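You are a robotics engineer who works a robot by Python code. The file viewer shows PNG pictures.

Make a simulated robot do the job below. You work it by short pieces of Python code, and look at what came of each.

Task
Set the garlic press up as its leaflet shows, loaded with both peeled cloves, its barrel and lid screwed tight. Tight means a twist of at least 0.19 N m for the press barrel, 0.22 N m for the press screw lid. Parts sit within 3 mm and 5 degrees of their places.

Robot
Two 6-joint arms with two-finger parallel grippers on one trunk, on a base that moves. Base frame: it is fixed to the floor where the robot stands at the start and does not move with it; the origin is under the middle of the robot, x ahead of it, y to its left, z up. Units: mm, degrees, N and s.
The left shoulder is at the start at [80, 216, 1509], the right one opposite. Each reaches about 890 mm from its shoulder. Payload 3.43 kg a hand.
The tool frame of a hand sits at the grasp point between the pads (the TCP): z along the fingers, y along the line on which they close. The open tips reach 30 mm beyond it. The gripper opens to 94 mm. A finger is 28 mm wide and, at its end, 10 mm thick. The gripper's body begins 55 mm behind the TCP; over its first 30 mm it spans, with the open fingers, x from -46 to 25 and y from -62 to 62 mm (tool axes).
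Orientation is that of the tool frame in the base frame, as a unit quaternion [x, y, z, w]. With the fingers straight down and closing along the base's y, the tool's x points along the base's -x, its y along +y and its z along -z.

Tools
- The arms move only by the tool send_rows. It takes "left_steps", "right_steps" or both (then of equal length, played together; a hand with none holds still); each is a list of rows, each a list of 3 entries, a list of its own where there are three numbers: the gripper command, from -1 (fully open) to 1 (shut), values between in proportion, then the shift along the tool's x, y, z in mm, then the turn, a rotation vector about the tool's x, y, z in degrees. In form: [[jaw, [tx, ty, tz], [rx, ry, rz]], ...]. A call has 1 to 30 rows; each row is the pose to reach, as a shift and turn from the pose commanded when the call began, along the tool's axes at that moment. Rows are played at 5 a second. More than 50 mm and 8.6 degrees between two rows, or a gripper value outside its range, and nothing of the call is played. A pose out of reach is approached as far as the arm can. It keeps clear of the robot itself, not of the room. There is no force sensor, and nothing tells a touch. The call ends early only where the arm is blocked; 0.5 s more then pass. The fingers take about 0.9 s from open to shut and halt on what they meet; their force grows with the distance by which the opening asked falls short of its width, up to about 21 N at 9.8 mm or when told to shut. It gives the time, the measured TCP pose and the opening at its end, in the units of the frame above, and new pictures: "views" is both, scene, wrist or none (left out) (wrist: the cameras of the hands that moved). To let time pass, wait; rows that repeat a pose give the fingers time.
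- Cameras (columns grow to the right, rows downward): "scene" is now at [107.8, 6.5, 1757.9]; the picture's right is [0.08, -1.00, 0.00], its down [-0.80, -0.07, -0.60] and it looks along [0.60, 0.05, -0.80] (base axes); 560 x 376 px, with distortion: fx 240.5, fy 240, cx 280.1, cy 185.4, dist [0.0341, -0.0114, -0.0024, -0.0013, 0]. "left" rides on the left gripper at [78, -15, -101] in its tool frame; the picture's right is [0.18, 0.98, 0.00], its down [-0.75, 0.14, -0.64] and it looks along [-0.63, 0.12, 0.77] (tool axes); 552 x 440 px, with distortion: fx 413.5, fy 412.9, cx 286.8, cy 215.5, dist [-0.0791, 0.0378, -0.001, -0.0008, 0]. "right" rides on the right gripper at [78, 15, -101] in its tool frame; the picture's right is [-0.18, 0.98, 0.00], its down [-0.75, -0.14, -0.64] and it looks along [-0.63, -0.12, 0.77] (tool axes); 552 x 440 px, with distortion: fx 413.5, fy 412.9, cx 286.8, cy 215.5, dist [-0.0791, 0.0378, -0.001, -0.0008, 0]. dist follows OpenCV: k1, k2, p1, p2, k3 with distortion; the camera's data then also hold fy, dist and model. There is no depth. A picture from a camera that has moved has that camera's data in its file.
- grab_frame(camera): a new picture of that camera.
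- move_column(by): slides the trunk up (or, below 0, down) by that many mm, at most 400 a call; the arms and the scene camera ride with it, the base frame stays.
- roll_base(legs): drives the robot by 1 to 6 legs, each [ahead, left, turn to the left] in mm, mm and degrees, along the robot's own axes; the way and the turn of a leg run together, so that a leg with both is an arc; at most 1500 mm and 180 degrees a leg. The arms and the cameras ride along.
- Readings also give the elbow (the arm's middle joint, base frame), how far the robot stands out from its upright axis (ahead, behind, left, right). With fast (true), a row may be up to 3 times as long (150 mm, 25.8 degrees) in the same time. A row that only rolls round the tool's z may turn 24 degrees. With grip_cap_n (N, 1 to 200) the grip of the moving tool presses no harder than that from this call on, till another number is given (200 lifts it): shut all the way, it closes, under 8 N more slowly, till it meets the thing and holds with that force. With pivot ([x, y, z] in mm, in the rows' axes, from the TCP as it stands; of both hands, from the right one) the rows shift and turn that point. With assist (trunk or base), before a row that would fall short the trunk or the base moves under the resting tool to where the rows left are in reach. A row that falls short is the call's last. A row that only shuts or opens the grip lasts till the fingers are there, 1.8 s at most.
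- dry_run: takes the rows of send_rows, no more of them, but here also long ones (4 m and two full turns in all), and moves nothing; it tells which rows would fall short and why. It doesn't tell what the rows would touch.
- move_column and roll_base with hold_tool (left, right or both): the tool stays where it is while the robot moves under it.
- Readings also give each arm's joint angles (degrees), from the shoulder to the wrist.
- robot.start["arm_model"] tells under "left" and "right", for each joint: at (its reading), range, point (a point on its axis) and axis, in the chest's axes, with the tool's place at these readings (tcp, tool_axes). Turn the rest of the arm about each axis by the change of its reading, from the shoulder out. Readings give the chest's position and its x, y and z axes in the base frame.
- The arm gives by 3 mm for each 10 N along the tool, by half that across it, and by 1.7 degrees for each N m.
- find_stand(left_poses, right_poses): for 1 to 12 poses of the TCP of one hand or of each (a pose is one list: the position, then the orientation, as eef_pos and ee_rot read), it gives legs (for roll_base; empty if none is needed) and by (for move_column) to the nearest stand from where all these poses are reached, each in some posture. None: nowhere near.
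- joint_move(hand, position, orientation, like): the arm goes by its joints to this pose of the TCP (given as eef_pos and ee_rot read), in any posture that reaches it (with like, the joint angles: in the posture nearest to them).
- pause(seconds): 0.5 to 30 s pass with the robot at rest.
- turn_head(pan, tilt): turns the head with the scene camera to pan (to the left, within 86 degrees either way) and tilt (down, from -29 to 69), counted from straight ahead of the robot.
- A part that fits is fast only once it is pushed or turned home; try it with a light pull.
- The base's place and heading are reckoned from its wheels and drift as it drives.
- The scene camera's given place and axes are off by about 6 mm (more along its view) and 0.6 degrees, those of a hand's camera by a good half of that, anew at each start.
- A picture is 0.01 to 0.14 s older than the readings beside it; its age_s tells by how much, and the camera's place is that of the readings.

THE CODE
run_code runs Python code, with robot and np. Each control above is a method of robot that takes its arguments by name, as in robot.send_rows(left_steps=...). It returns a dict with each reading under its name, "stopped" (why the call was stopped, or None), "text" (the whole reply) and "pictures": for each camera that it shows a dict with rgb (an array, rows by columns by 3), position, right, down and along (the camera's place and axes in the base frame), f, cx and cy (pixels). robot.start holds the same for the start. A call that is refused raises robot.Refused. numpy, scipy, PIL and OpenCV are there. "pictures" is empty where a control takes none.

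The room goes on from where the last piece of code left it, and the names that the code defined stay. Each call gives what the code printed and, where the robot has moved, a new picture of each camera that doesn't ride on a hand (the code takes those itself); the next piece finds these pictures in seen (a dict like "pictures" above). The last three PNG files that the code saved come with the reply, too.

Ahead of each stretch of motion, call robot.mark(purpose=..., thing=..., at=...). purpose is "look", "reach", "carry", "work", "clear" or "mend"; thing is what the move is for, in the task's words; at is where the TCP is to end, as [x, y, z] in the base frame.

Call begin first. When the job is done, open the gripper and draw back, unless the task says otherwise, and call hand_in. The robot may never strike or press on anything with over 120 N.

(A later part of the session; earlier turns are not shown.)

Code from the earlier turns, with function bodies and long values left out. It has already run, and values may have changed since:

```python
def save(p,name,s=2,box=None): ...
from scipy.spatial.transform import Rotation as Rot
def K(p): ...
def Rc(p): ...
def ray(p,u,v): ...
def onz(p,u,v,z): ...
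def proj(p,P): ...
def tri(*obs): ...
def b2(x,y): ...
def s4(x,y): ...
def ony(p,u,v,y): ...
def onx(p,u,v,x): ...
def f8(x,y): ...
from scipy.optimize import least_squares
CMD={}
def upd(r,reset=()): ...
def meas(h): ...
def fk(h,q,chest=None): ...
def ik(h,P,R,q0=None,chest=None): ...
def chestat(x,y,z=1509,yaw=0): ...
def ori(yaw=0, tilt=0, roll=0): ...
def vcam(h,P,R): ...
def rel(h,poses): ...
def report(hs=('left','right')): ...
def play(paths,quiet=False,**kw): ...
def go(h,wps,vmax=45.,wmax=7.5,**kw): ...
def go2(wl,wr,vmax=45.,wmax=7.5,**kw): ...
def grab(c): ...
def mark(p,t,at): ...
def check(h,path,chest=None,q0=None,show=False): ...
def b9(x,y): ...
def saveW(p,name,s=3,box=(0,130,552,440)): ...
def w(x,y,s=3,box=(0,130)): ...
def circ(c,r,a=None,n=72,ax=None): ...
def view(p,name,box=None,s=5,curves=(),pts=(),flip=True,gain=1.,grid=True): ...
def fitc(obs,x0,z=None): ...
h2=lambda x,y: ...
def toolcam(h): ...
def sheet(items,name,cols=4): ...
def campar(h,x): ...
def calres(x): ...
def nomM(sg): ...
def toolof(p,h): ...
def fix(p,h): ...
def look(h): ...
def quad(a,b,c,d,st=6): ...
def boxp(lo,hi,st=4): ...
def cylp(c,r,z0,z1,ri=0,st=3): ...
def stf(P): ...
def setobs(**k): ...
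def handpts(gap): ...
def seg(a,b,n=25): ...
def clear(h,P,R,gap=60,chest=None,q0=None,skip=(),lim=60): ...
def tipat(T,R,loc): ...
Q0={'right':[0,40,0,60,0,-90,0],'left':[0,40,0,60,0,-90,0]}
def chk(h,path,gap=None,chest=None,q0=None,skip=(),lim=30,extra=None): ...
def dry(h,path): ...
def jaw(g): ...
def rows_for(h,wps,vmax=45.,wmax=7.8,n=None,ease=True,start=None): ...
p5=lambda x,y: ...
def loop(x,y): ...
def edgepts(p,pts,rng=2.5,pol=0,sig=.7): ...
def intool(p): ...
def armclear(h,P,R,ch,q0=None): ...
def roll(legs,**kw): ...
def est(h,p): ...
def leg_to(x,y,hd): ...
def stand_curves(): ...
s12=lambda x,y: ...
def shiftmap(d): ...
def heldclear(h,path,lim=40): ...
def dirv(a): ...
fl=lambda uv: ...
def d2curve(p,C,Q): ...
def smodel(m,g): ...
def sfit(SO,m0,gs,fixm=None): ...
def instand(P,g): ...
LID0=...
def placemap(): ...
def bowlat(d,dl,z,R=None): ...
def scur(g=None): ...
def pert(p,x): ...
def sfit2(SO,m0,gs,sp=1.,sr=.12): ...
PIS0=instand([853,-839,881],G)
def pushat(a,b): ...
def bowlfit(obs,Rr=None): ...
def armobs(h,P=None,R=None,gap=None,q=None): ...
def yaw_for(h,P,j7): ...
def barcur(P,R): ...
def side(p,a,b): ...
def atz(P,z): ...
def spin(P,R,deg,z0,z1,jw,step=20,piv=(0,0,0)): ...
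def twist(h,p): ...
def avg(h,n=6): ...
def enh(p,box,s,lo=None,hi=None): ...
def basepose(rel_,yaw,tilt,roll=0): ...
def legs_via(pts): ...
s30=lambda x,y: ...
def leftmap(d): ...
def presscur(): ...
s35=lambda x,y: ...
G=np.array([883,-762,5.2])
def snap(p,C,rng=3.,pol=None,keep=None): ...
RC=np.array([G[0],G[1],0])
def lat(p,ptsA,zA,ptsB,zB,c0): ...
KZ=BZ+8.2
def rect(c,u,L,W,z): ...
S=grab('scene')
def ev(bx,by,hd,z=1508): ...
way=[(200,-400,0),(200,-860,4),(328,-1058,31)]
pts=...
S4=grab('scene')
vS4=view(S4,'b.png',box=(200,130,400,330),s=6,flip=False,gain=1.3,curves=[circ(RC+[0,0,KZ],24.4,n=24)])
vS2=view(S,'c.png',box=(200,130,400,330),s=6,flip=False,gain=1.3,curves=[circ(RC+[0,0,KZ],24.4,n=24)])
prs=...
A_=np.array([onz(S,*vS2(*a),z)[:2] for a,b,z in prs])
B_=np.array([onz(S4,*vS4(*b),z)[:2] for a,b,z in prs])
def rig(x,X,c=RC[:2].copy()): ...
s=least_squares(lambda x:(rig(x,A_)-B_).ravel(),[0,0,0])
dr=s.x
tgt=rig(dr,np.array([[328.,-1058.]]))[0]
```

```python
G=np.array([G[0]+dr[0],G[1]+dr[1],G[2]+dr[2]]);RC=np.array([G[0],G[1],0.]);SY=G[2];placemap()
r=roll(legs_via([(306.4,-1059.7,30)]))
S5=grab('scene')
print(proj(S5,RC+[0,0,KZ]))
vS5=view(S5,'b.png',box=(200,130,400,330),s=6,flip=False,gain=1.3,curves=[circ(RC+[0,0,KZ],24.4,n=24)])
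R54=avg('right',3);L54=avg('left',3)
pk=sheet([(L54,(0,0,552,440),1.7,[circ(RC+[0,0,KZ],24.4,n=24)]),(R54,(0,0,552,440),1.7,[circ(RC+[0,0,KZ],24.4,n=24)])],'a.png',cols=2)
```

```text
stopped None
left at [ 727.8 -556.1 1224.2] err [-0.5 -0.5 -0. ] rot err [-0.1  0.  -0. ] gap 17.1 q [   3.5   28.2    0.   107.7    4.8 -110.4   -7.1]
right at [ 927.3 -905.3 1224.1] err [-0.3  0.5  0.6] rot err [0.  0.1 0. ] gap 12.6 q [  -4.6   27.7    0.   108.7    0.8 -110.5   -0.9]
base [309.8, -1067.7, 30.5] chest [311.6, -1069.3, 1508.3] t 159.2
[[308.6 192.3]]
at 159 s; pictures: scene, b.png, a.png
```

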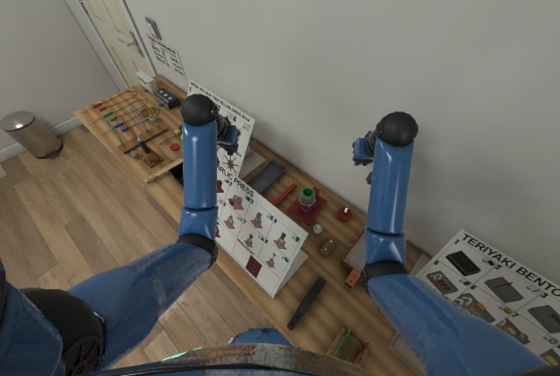

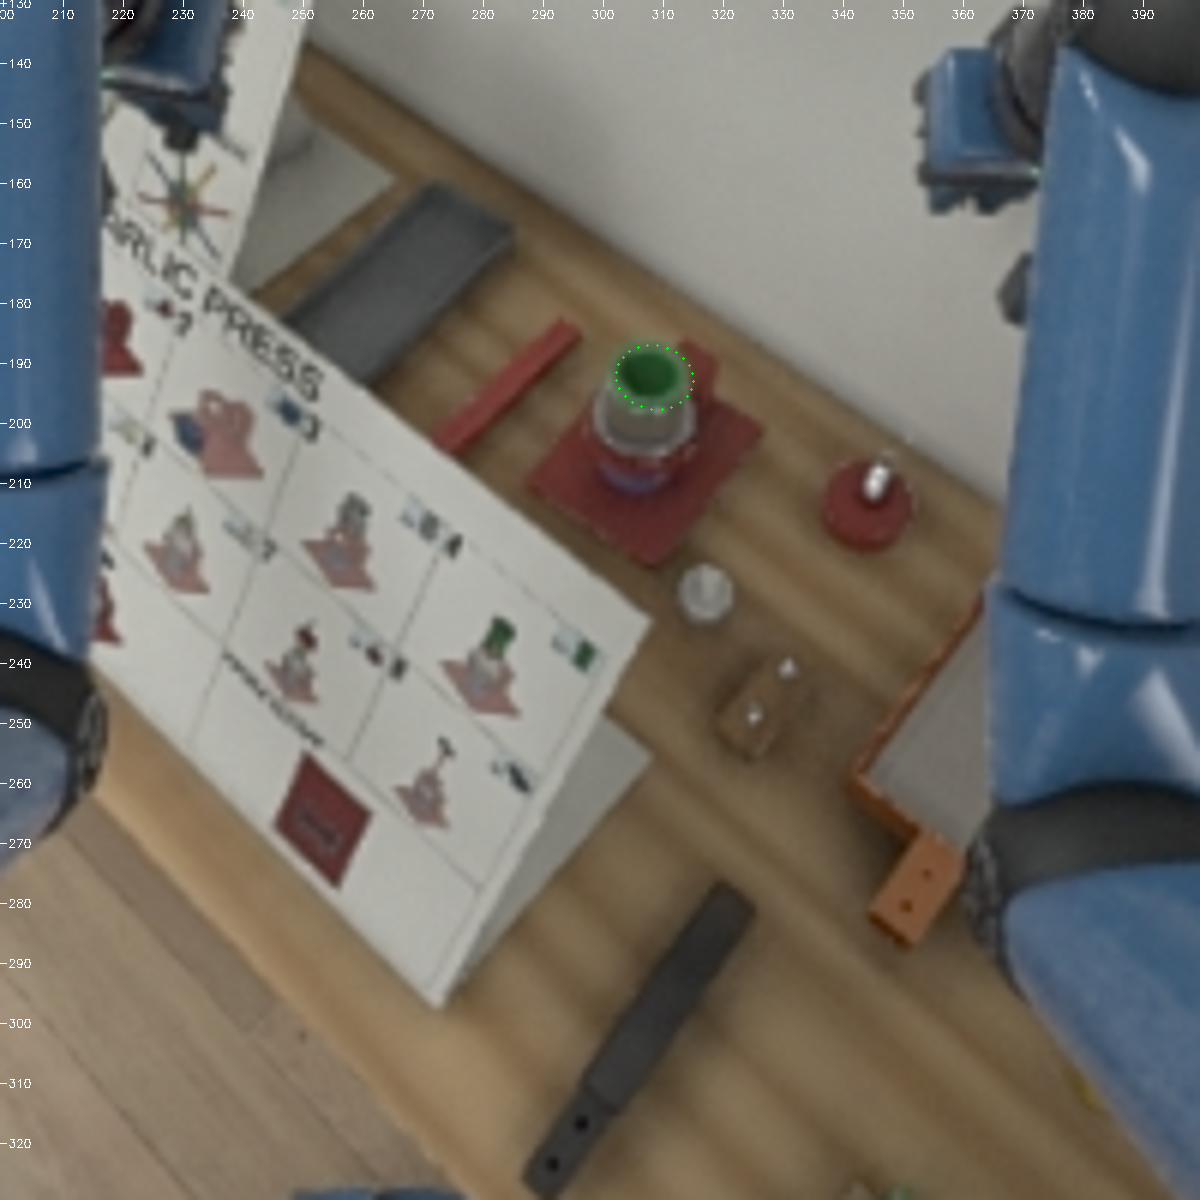

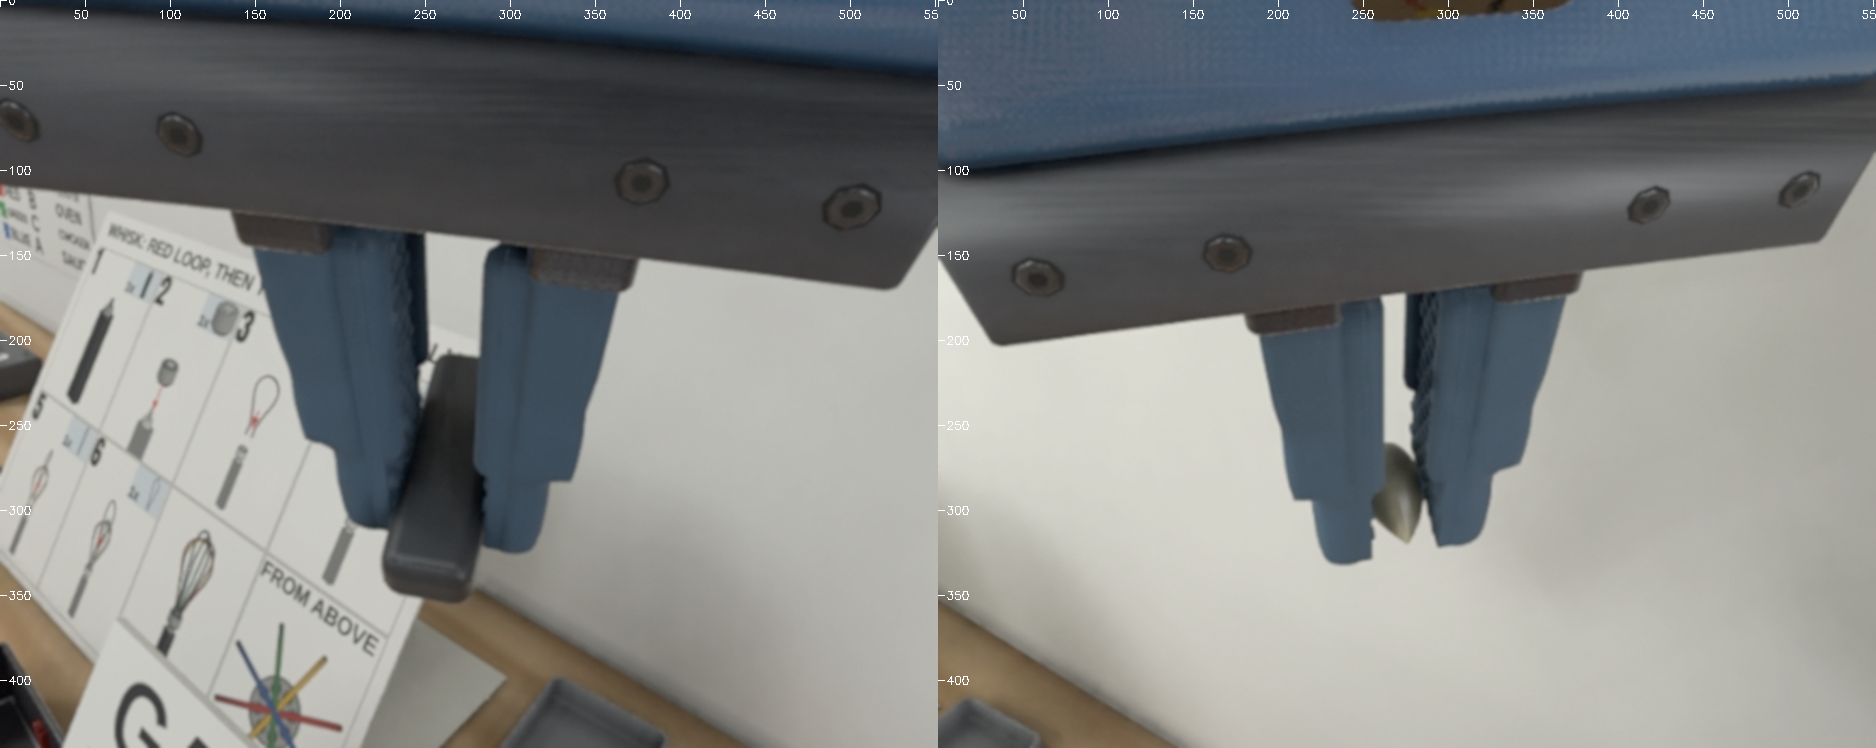

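```python
setobs(larm=armobs('left'))
A=np.array([RC[0],RC[1]-8,1072.])
wp=[([895,-840,1160],ori(22,16),1.0),(A,ori(5,0),1.0,35)]
path=rows_for('right',wp)
chk('right',path,gap=13,lim=45);ok=dry('right',path)
if ok:
    mark('carry','garlic clove 2',atz(A,1038))
    r=play({'right':path})
    R55=avg('right',4)
    v55=view(R55,'a.png',box=(150,200,410,440),s=5,gain=1.6,curves=[circ(RC+[0,0,KZ],24.4),circ(RC+[0,0,KZ],18)])
    print(R55['tool'][0])
```

```text
right 7 rows; ik 0 qmin [ -18.5   27.8    0.    62.8   -6.6 -109.9    3.5] qmax [  -7.2   38.8    0.   105.9   -0.1 -101.7   43.9] [(38, 'fing-basket')]
every row is in reach
right at [ 863.8 -779.1 1073.1] err [-2.9  2.4  1.1] rot err [-0.1  0.1 -0.1] gap 12.6 q [ -18.7   38.9    0.    62.8    0.  -101.8   44.2]
base [309.6, -1067.4, 30.5] chest [309.9, -1068.9, 1508.3] t 161.1
[ 864.2 -778.8 1070.9]
at 161 s; pictures: scene, a.png
```

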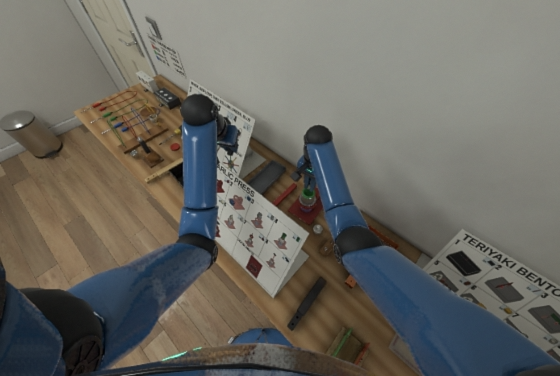

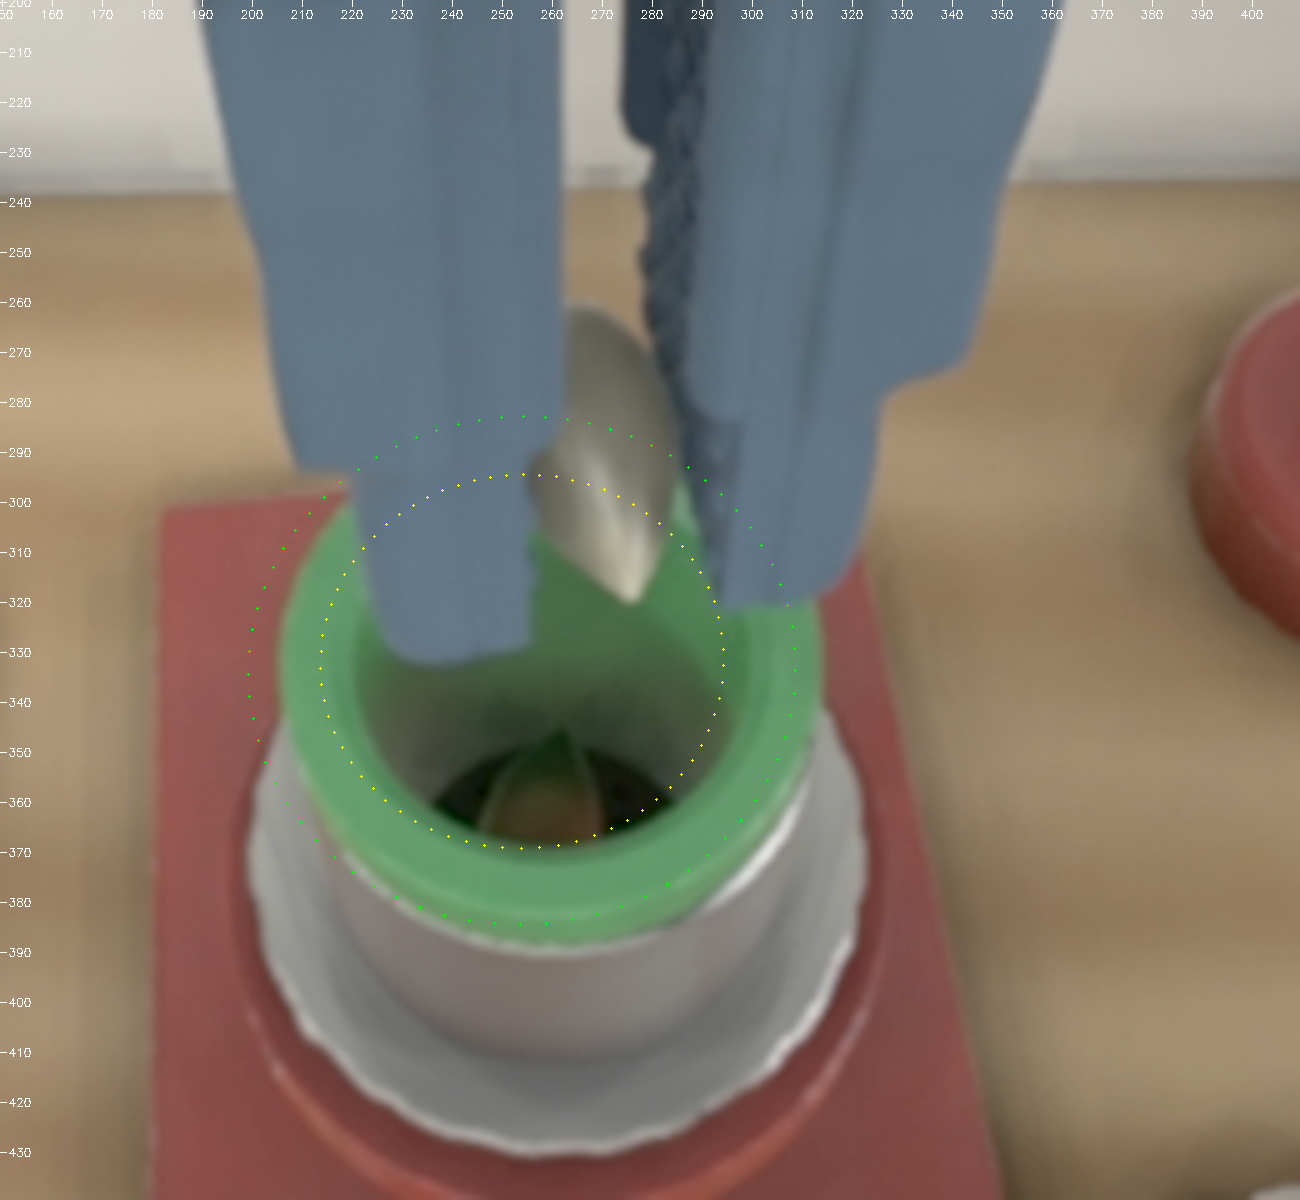

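```python
inner=[v55(*q) for q in[(354,660),(365,725),(400,785),(460,828),(550,849),(630,832),(700,785),(738,722),(749,660),(745,625)]]
outer=[v55(*q) for q in[(345,505),(305,565),(282,630),(279,680),(822,640),(816,600),(823,680)]]
a=fitc([(R55,inner)],[RC[0],RC[1],18,KZ],KZ);b=fitc([(R55,outer+[v55(550,915)])],[RC[0],RC[1],24,KZ],KZ);print(a,b)
kc=a[0][:2]
for q in[(562,727),(478,830),(603,830),(540,830)]: print(onz(R55,*v55(*q),KZ-64+7)[:2]-kc)
v=view(R55,'a.png',box=(210,320,310,390),s=12,gain=2.4,curves=[circ(np.r_[kc,KZ-64],18)])
```

```text
(array([ 866. , -776.1,   17.6, 1004.5]), 0.05) (array([ 866.9, -776.3,   24.2, 1004.5]), 0.13)
[17.3 -2.5]
[5.9 8. ]
[ 4.6 -6. ]
[5.3 1.1]
at 161 s; pictures: a.png
```

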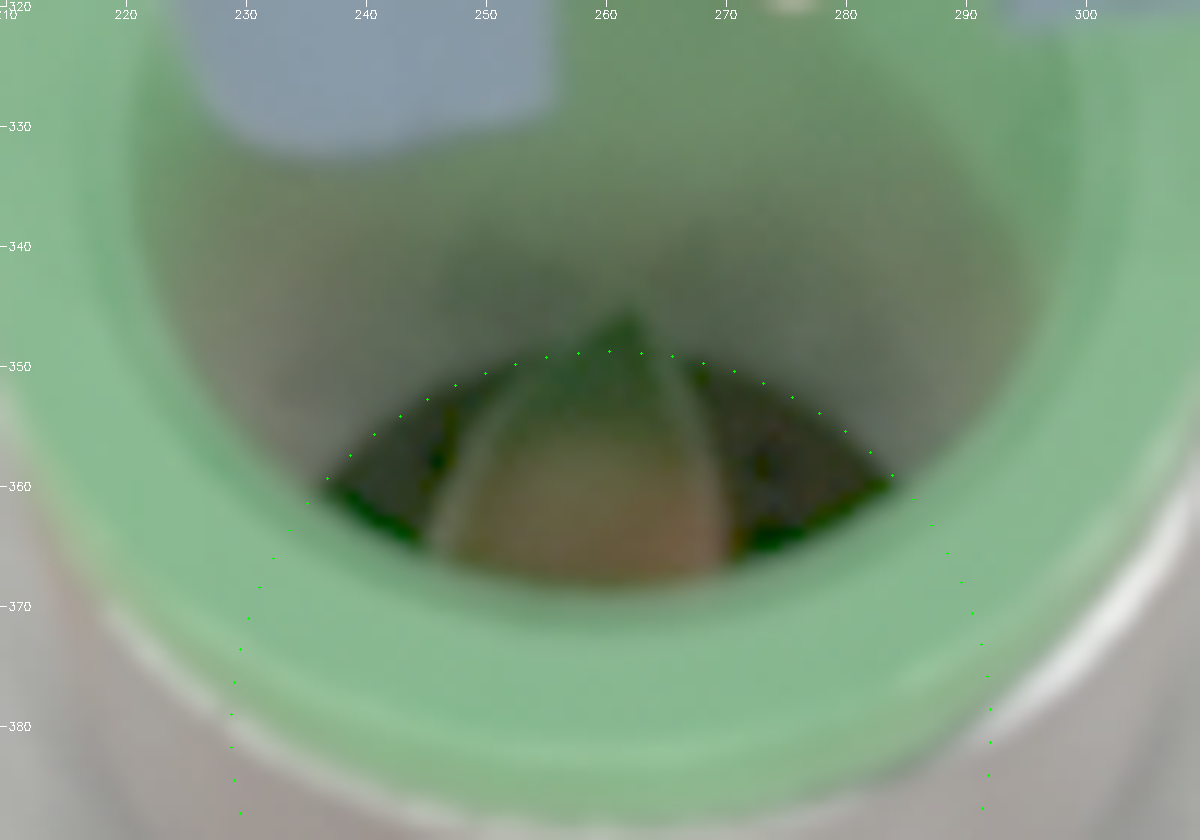

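```python
it=intool(R55)
a_,b_=[onz(it,*v55(*q),26) for q in[(630,603),(580,305)]];cl=(a_+b_)/2;print(a_,b_,cl)
kc=np.array([866.3,-776.2])
off=(R55['tool'][0]+meas('right')[0])/2-CMD['right'][0];print('off',off)
Rd=ori(-17,0)
Pd=np.r_[kc+[-3,-6.4],KZ+33.5]-Rd.apply([cl[0],cl[1],0])
Pcmd=Pd-np.array([off[0],off[1],0])
print(Pd,Pcmd)
r=go('right',[(Pcmd,Rd,1.0,22)])
R56=avg('right',4)
v56=view(R56,'a.png',box=(170,200,390,400),s=5,gain=1.6,curves=[circ(np.r_[kc,KZ],24.4),circ(np.r_[kc,KZ],18)])
print(R56['tool'][0])
```

```text
[13.6 -0.3 26. ] [-11.7  -1.6  26. ] [ 0.9 -1.  26. ]
off [-2.7  2.5 -0. ]
[ 864.5 -782.  1038. ] [ 867.2 -784.5 1038. ]
right at [ 864.6 -783.5 1039.1] err [-2.6  1.   1.1] rot err [ 0.1 -0.   0.1] gap 12.6 q [-18.5  38.    0.   58.3   0.  -96.2  66. ]
base [309.6, -1067.4, 30.5] chest [309.9, -1068.4, 1508.3] t 162.3
[ 865.  -783.2 1038.6]
at 162 s; pictures: scene, a.png
```

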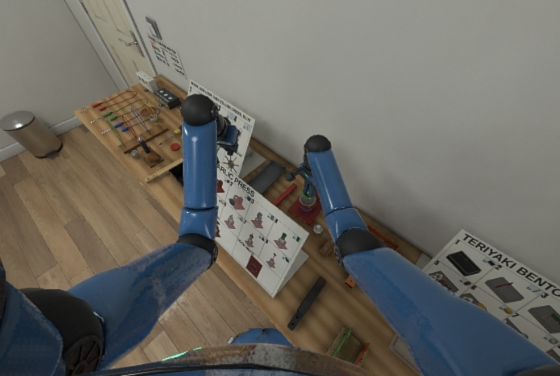

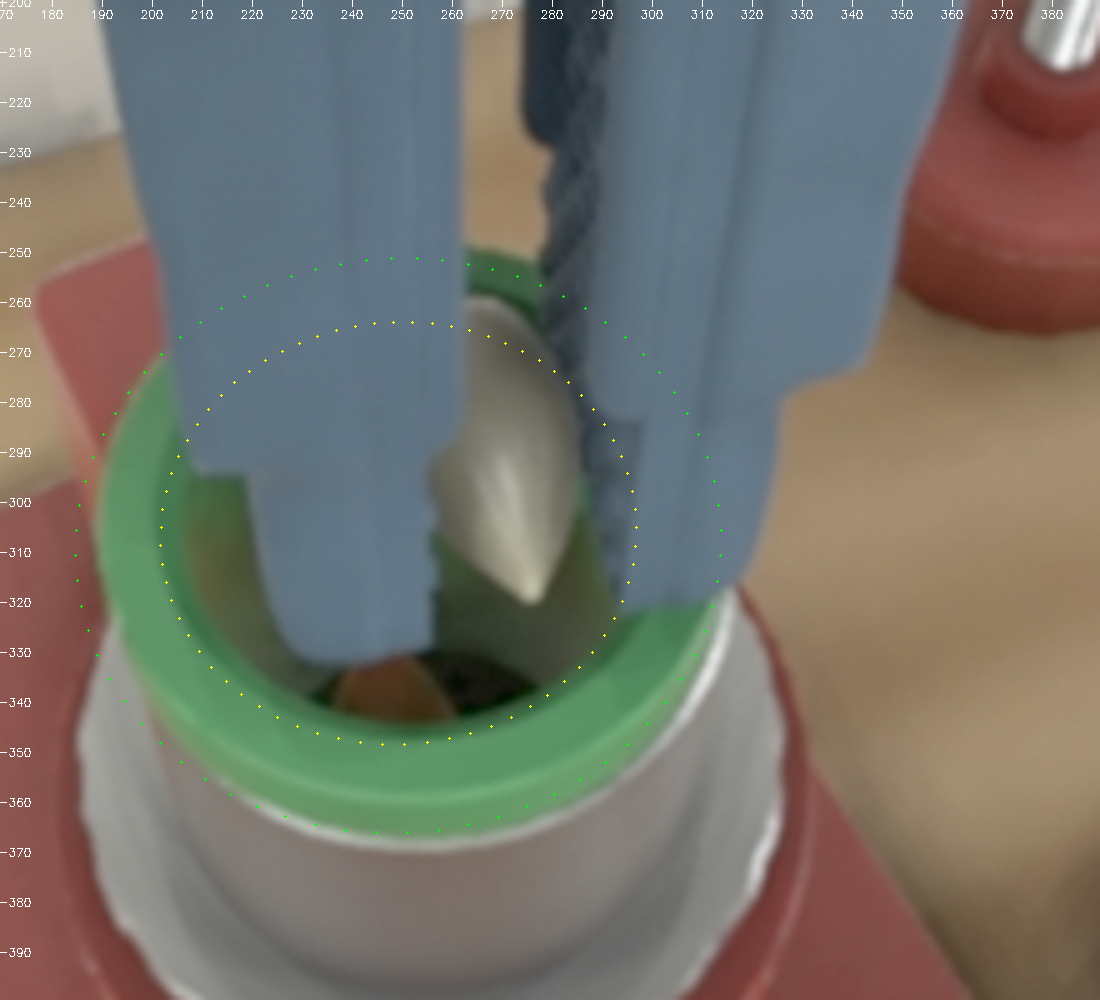

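```python
inner=[v56(*q) for q in[(184,530),(200,595),(245,665),(320,710),(410,724),(500,708),(570,668),(612,620)]]
outer=[v56(*q) for q in[(160,355),(120,420),(100,490),(99,540),(130,640),(250,760),(410,795),(560,765),(660,690),(470,245),(530,258)]]
for z in (KZ-1.5,KZ,KZ+1.5):
    a=fitc([(R56,inner)],[RC[0],RC[1],18,KZ],z);b=fitc([(R56,outer)],[RC[0],RC[1],24,KZ],z);print(a,b)
Pt,Rt=R56['tool']
b=fitc([(R56,outer)],[RC[0],RC[1],24,KZ],KZ)[0][:2]
for zt in (24,26,28):
    X=np.array([onz(R56,*v56(*q),Pt[2]-zt)[:2] for q in[(530,603),(575,520),(582,460),(560,370),(520,315),(480,296),(435,510)]])-b
    print(zt,X.round(1).tolist(),np.linalg.norm(X,axis=1))
```

```text
(array([ 867.2, -777.9,   17.5, 1003. ]), 0.08) (array([ 868.5, -778.6,   24.3, 1003. ]), 0.09)
(array([ 866.5, -777.5,   17.4, 1004.5]), 0.08) (array([ 867.7, -778.2,   24.1, 1004.5]), 0.09)
(array([ 865.7, -777.2,   17.2, 1006. ]), 0.08) (array([ 866.9, -777.9,   23.8, 1006. ]), 0.08)
24 [[-16.6, -0.8], [-12.4, -6.7], [-8.4, -9.5], [-1.0, -11.8], [4.7, -11.6], [7.7, -9.7], [-7.1, 1.7]] [16.6 14.1 12.7 11.9 12.5 12.4  7.3]
26 [[-15.7, -1.3], [-11.5, -7.3], [-7.4, -10.2], [0.1, -12.5], [5.9, -12.2], [8.9, -10.4], [-6.1, 1.2]] [15.8 13.6 12.6 12.5 13.6 13.7  6.3]
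28 [[-14.8, -1.8], [-10.6, -7.9], [-6.4, -10.8], [1.2, -13.2], [7.1, -12.9], [10.1, -11.0], [-5.1, 0.7]] [15.  13.2 12.6 13.3 14.8 15.   5.2]
at 162 s; pictures: none, as the robot has not moved
```

```python
P,R=CMD['right'];P2=P+np.array([1.2,-0.5,-1.0])
mark('clear','garlic clove 2',P2)
r=play({'right':[(P2,R,1.0),(P2,R,jaw(25))]})
R57=avg('right',4)
v57=view(R57,'a.png',box=(170,200,390,400),s=5,gain=2.0)
```

```text
right at [ 865.7 -781.8 1037.4] err [-2.7  3.2  0.4] rot err [ 0.1 -0.   0.1] gap 25.2 q [-18.4  38.3   0.   57.6   0.  -95.8  65.8]
base [309.6, -1067.4, 30.5] chest [309.8, -1068.4, 1508.3] t 163.2
at 163 s; pictures: scene, a.png
```

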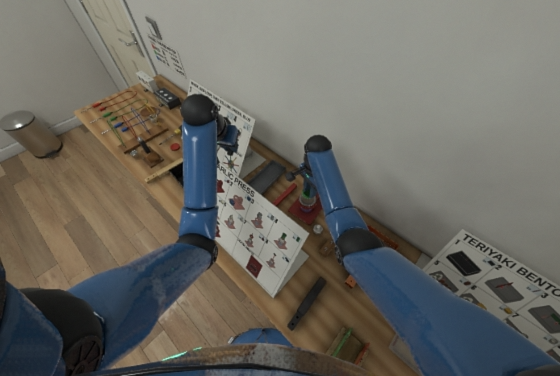

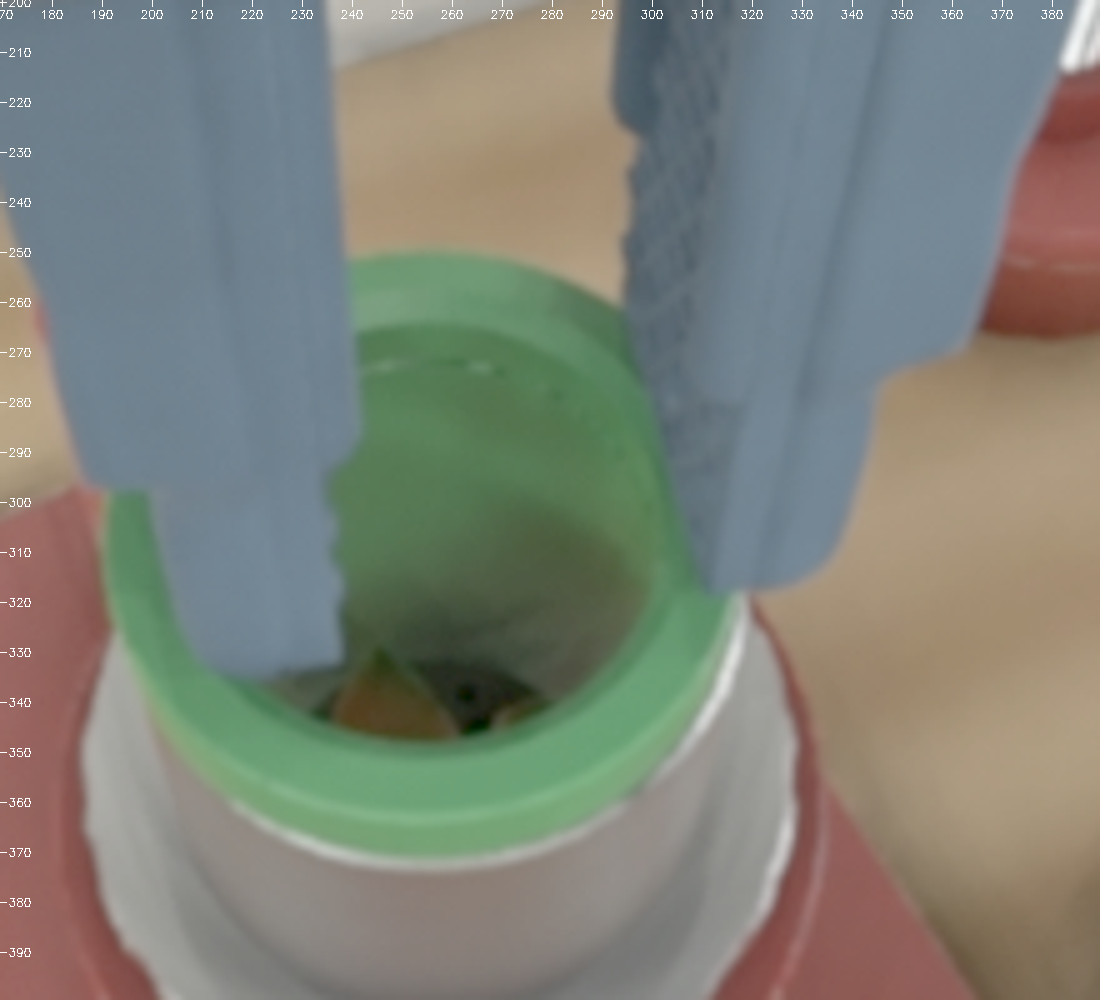

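```python
kc=np.array([867.2,-777.2]);G[:2]=kc;RC=np.array([kc[0],kc[1],0.]);placemap();setobs(larm=armobs('left'))
b5=kc-onz(S5,*vS5(647,373),KZ)[:2];print('scene bias corr',b5)
pis=onz(S5,*vS5(706,592),893)[:2]+b5;print('piston',pis,stf(PIS0))
lid=onz(S5,*vS5(868,503),900)[:2]+b5;print('lid',lid,stf(LID0))
for yw in(35,50,65,80):
    print(yw,clear('right',[pis[0],pis[1],928],ori(yw,0),30,skip=('piston',),lim=45))
v=view(R57,'a.png',box=(300,130,552,330),s=5,gain=1.3)
```

```text
scene bias corr [ 1.2 -8.8]
piston [ 816.7 -870.8] [ 815.8 -871.6  881. ]
lid [ 936.4 -921.5] [ 938. -919.  881.]
35 (array([-15.8,  20.1,   0. ,  67.9,   0. , -88. ,  11.2]), 0.0, [(11, 'fing-plate'), (18, 'fing-table'), (22, 'body-basket'), (25, 'body-barrel'), (27, 'fing-block'), (33, 'body-ring'), (34, 'fore-leaf')])
50 (array([-15.8,  20.1,   0. ,  67.9,   0. , -88. ,  -3.8]), 0.0, [(15, 'fing-plate'), (18, 'fing-table'), (31, 'body-basket'), (31, 'fing-block'), (34, 'body-barrel'), (34, 'fore-leaf'), (37, 'body-ring')])
65 (array([-15.8,  20.1,   0. ,  67.9,   0. , -88. , -18.8]), 0.0, [(18, 'fing-table'), (19, 'fing-plate'), (33, 'body-basket'), (34, 'fore-leaf'), (36, 'body-barrel'), (37, 'fing-block'), (38, 'body-ring')])
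80 (array([-15.8,  20.1,   0. ,  67.9,   0. , -88. , -33.8]), 0.0, [(18, 'fing-table'), (24, 'fing-plate'), (28, 'body-basket'), (30, 'body-barrel'), (34, 'fore-leaf'), (35, 'body-ring'), (43, 'fing-block')])
at 163 s; pictures: a.png
```

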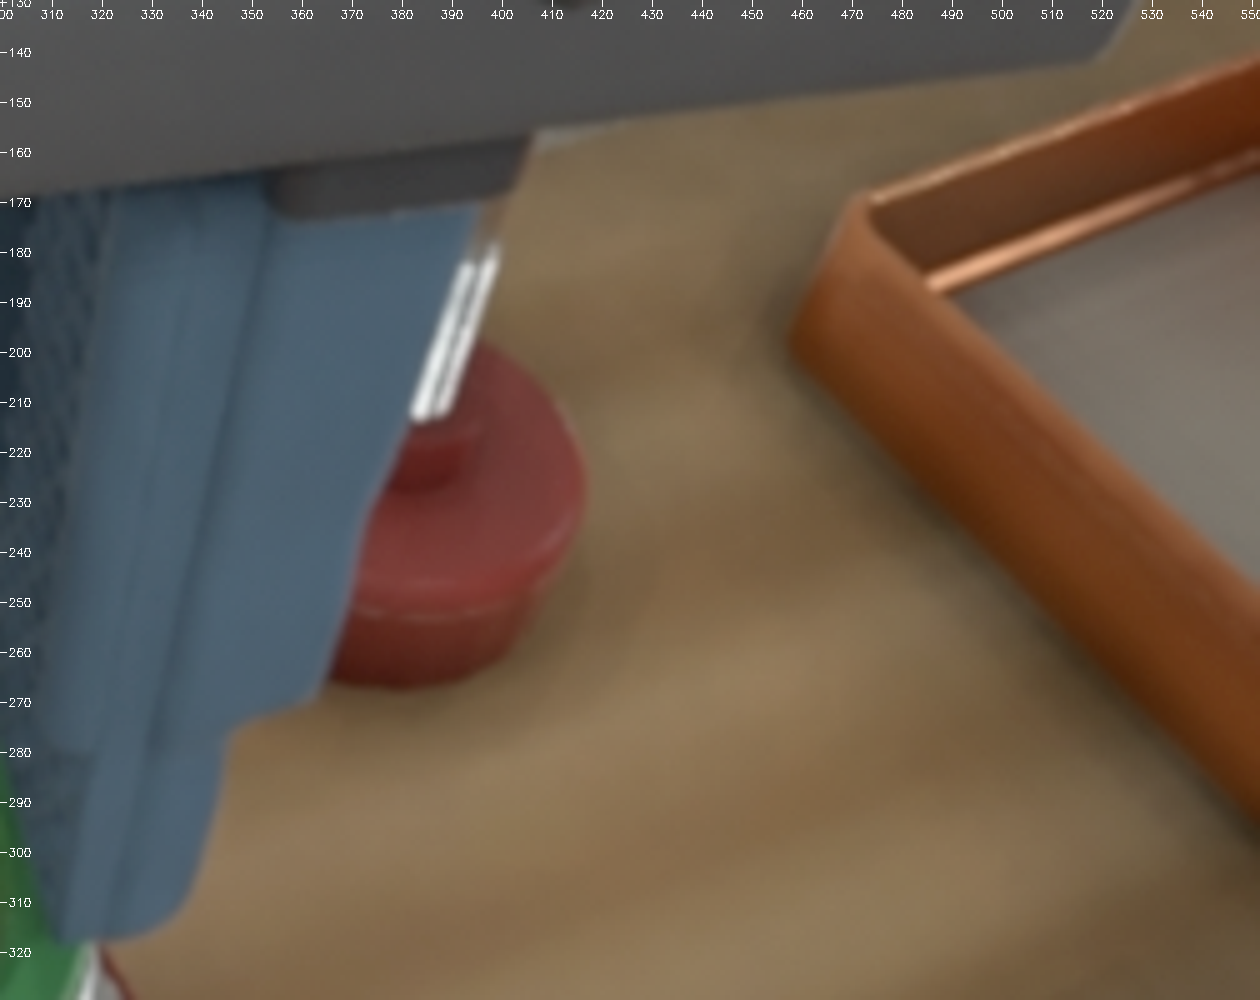

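```python
P,R=CMD['right']
A=np.array([874.,-790.,1078.])
mark('clear','garlic clove 2',A)
r=go('right',[(A,ori(-4,0),jaw(30))],grip_cap_n=200)
R58=avg('right',6)
v58=view(R58,'a.png',box=(190,290,320,400),s=9,gain=2.4,curves=[circ(np.r_[kc,KZ-64],18),circ(np.r_[kc,KZ],17.5)])
```

```text
right at [ 871.5 -787.8 1079.1] err [-2.5  2.2  1.1] rot err [0.  0.1 0.4] gap 30.1 q [ -17.6   38.7    0.    64.4    0.1 -103.1   51.8]
base [309.6, -1067.4, 30.5] chest [309.9, -1068.4, 1508.3] t 164.4
at 164 s; pictures: scene, a.png
```

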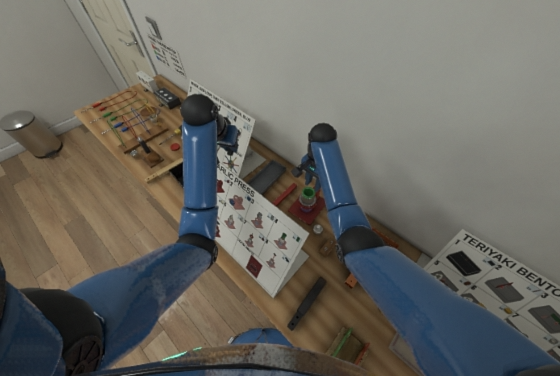

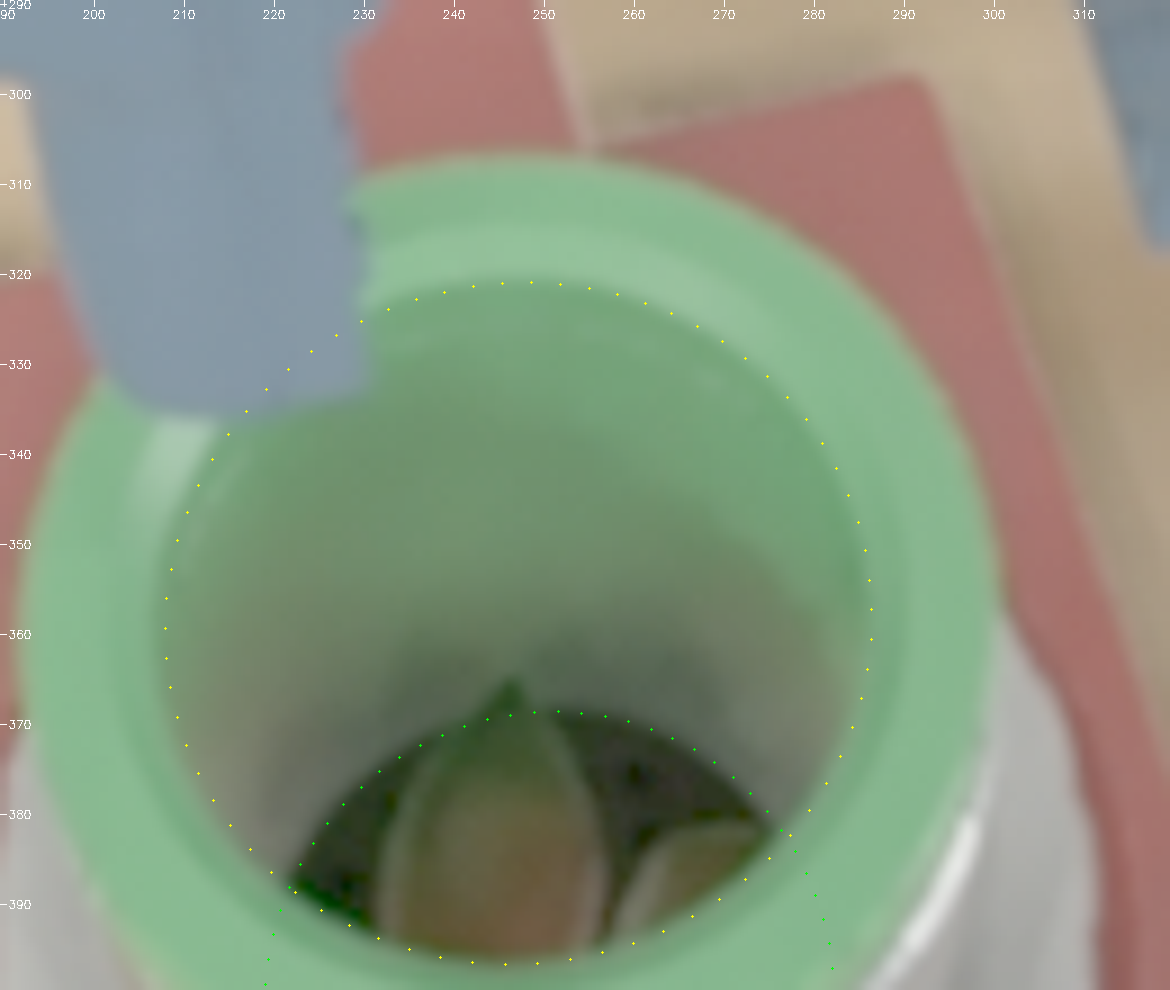

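```python
A=np.array([pis[0]+2,pis[1]-2,972.])
wp=[([832,-858,1050],ori(35,0),jaw(32)),(A,ori(58,0),jaw(32),35)]
path=rows_for('right',wp)
chk('right',path,lim=40);ok=dry('right',path)
if ok:
    mark('reach','piston',atz(A,929))
    r=play({'right':path})
    R59=avg('right',4)
    v59=view(R59,'a.png',box=(180,250,360,430),s=6,gain=1.0,curves=[circ(np.r_[pis,896],17.5),circ(np.r_[pis,913],7,n=30)])
    print(R59['tool'][0])
```

```text
right 9 rows; ik 0 qmin [ -17.    19.5    0.    67.9   -0.  -108.4  -12.1] qmax [-15.4  36.6   0.   84.   -0.  -96.3  47.2] [(28, 'fing-piston'), (35, 'fing-basket'), (38, 'fore-leaf')]
every row is in reach
right at [ 818.3 -872.3  972.9] err [-0.4  0.5  0.9] rot err [-0.3 -0.  -0.1] gap 32.5 q [-15.7  19.4   0.   77.1  -0.2 -96.8 -11.8]
base [309.6, -1067.4, 30.5] chest [309.8, -1068.5, 1508.3] t 168.0
[ 817.2 -871.7  971.9]
at 168 s; pictures: scene, a.png
```

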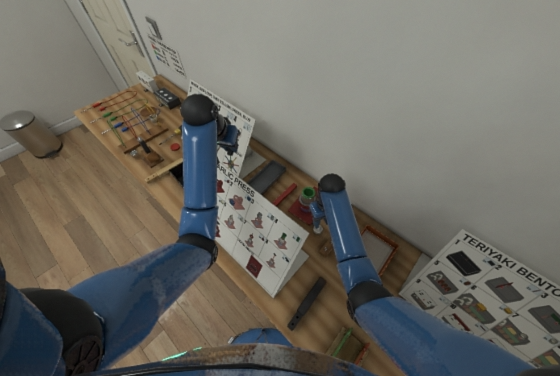

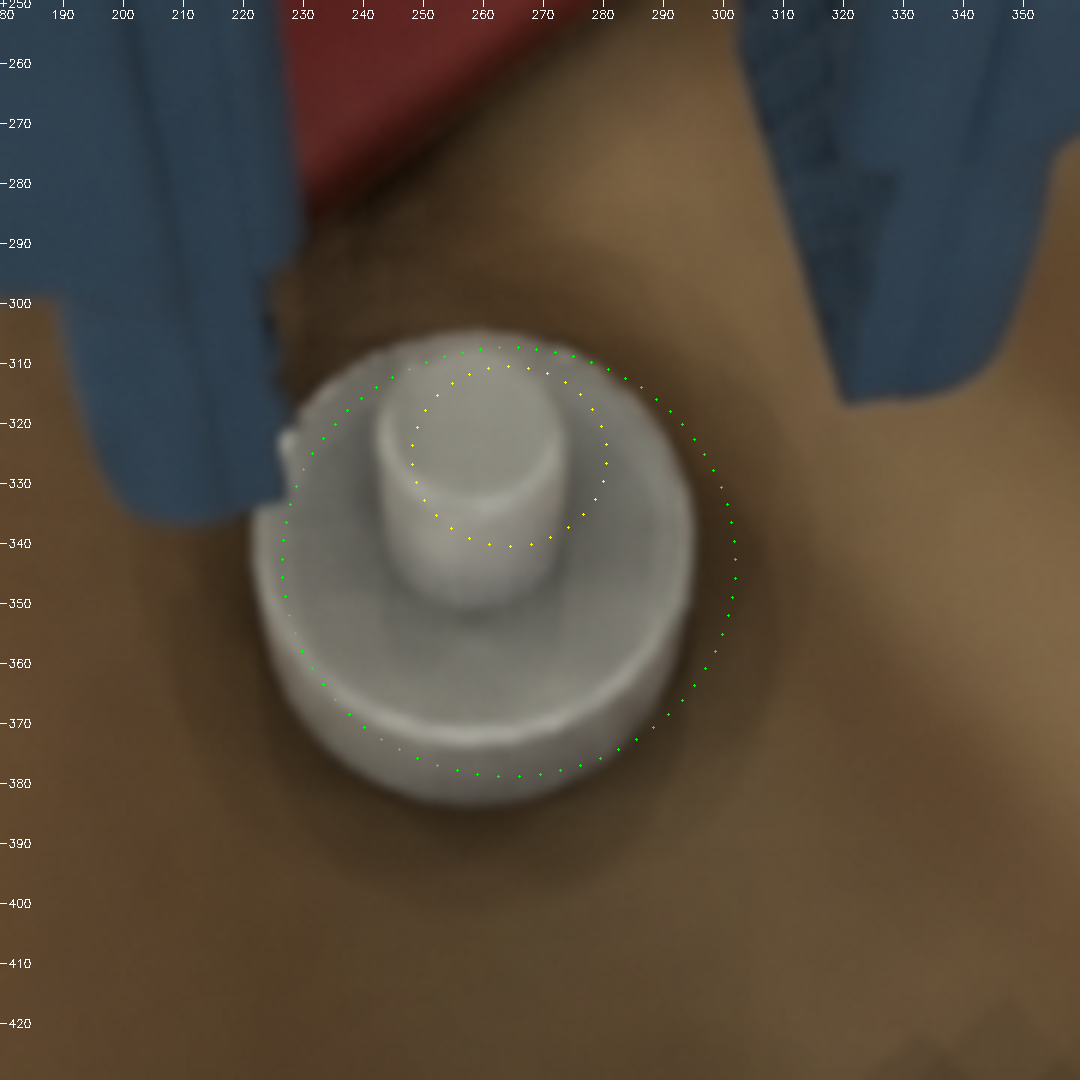

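```python
bot=[v59(*q) for q in[(285,695),(330,758),(400,795),(470,806),(540,796),(620,752),(668,690)]]
top=[v59(*q) for q in[(251,540),(259,600),(298,682),(380,734),(470,749),(560,733),(641,678),(686,600),(695,530),(675,440),(620,374),(560,343),(480,328),(400,344),(330,384),(295,423)]]
kt=[v59(*q) for q in[(377,430),(392,478),(430,505),(475,514),(520,503),(552,475),(566,435),(552,385),(390,385)]]
kb=[v59(*q) for q in[(392,560),(420,597),(470,612),(520,600),(553,560)]]
def res(p,pts,c,r,z): return [np.linalg.norm(onz(p,*q,z)[:2]-c)-r for q in pts]
for z0 in(879,880.5,882):
    f=lambda x:np.r_[res(R59,bot,x[:2],x[2],z0),res(R59,top,x[:2],x[2],x[3]),res(R59,kt,x[:2],x[4],x[5])]
    s=least_squares(f,[*pis,17,896,7,913]);print(z0,s.x,np.std(s.fun))
print(tri((R59,*v59(472,425)),(S5,*vS5(709,580))))
for p in(R55,R58,R56): print(fl(proj(p,np.r_[s.x[:2],913])))
```

```text
879 [ 817.  -866.4   17.7  892.1    6.9  910.4] 0.19186846447065586
880.5 [ 816.6 -866.9   17.6  893.5    6.9  911.6] 0.1904221347578806
882 [ 816.2 -867.4   17.5  894.9    6.8  912.9] 0.18897580504507533
(array([ 823.3, -859.3,  893. ]), [0.8, 0.8])
[[428.0, 465.0]]
[[421.0, 459.0]]
[[440.0, 386.0]]
at 168 s; pictures: none, as the robot has not moved
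```

```python
px=np.array([816.6,-866.9])
cv=[circ(np.r_[px,880.5],17.5),circ(np.r_[px,893.5],17.5),circ(np.r_[px,911.6],6.9,n=30)]
pk=sheet([(R56,(380,340,490,440),6,cv),(R57,(380,340,490,440),6,cv),(R59,(205,295,315,395),6,cv)],'a.png',cols=3)
```

```text
at 168 s; pictures: a.png
```

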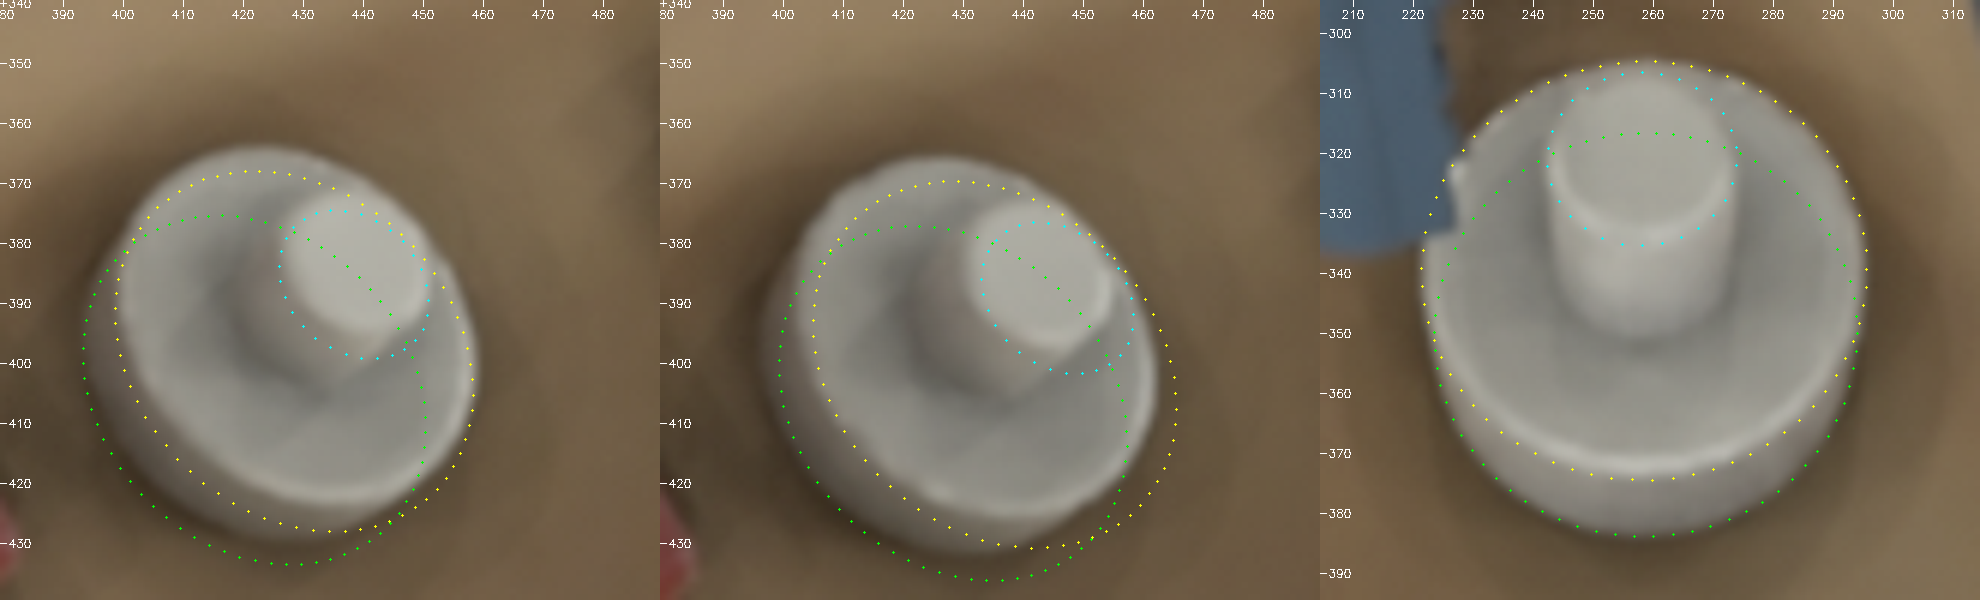

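```python
Rp=ori(58,0);Pg=np.array([818.0,-867.9,929.3])
r=go('right',[(Pg,Rp,jaw(28),24)])
R60=avg('right',4)
Pt,Rt=R60['tool'];print(Pt)
v60=view(R60,'a.png',box=(180,200,360,380),s=6,gain=1.3,curves=cv)
```

```text
right at [ 816.2 -866.1  929.4] err [-1.8  1.8  0.1] rot err [-0.1 -0.3  0.1] gap 28.4 q [-16.4  20.3   0.   67.9  -0.2 -88.2 -11.2]
base [309.6, -1067.4, 30.5] chest [309.9, -1068.4, 1508.3] t 169.0
[ 816.3 -865.9  928.8]
at 169 s; pictures: scene, a.png
```

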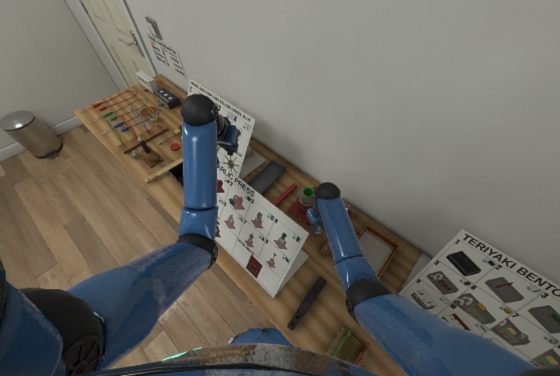

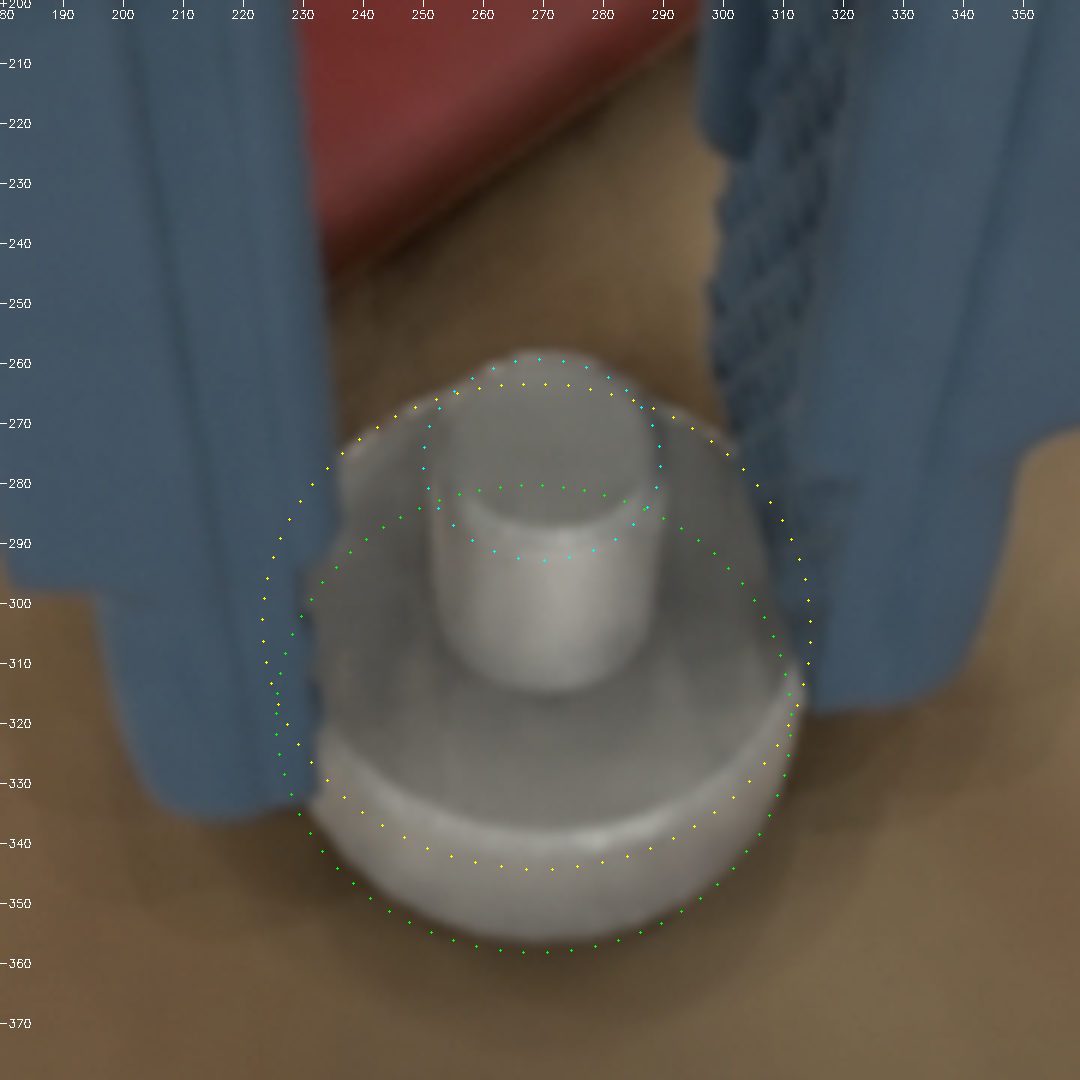

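```python
P2=Pg+np.array([0.5,-0.4,0])
r=play({'right':[(P2,Rp,jaw(20)),(P2,Rp,1.0)]},grip_cap_n=12)
R61=avg('right',4)
Pt,Rt=R61['tool'];print(Pt)
v61=view(R61,'a.png',box=(180,200,360,380),s=6,gain=1.5,curves=cv)
```

```text
right at [ 815.6 -867.   929.7] err [-2.9  1.3  0.4] rot err [-0.1 -0.3  0.1] gap 12.9 q [-16.2  20.4   0.   67.8  -0.2 -88.2 -11.3]
base [309.6, -1067.4, 30.5] chest [309.7, -1068.5, 1508.3] t 170.6
[ 816.7 -866.6  930. ]
at 171 s; pictures: scene, a.png
```

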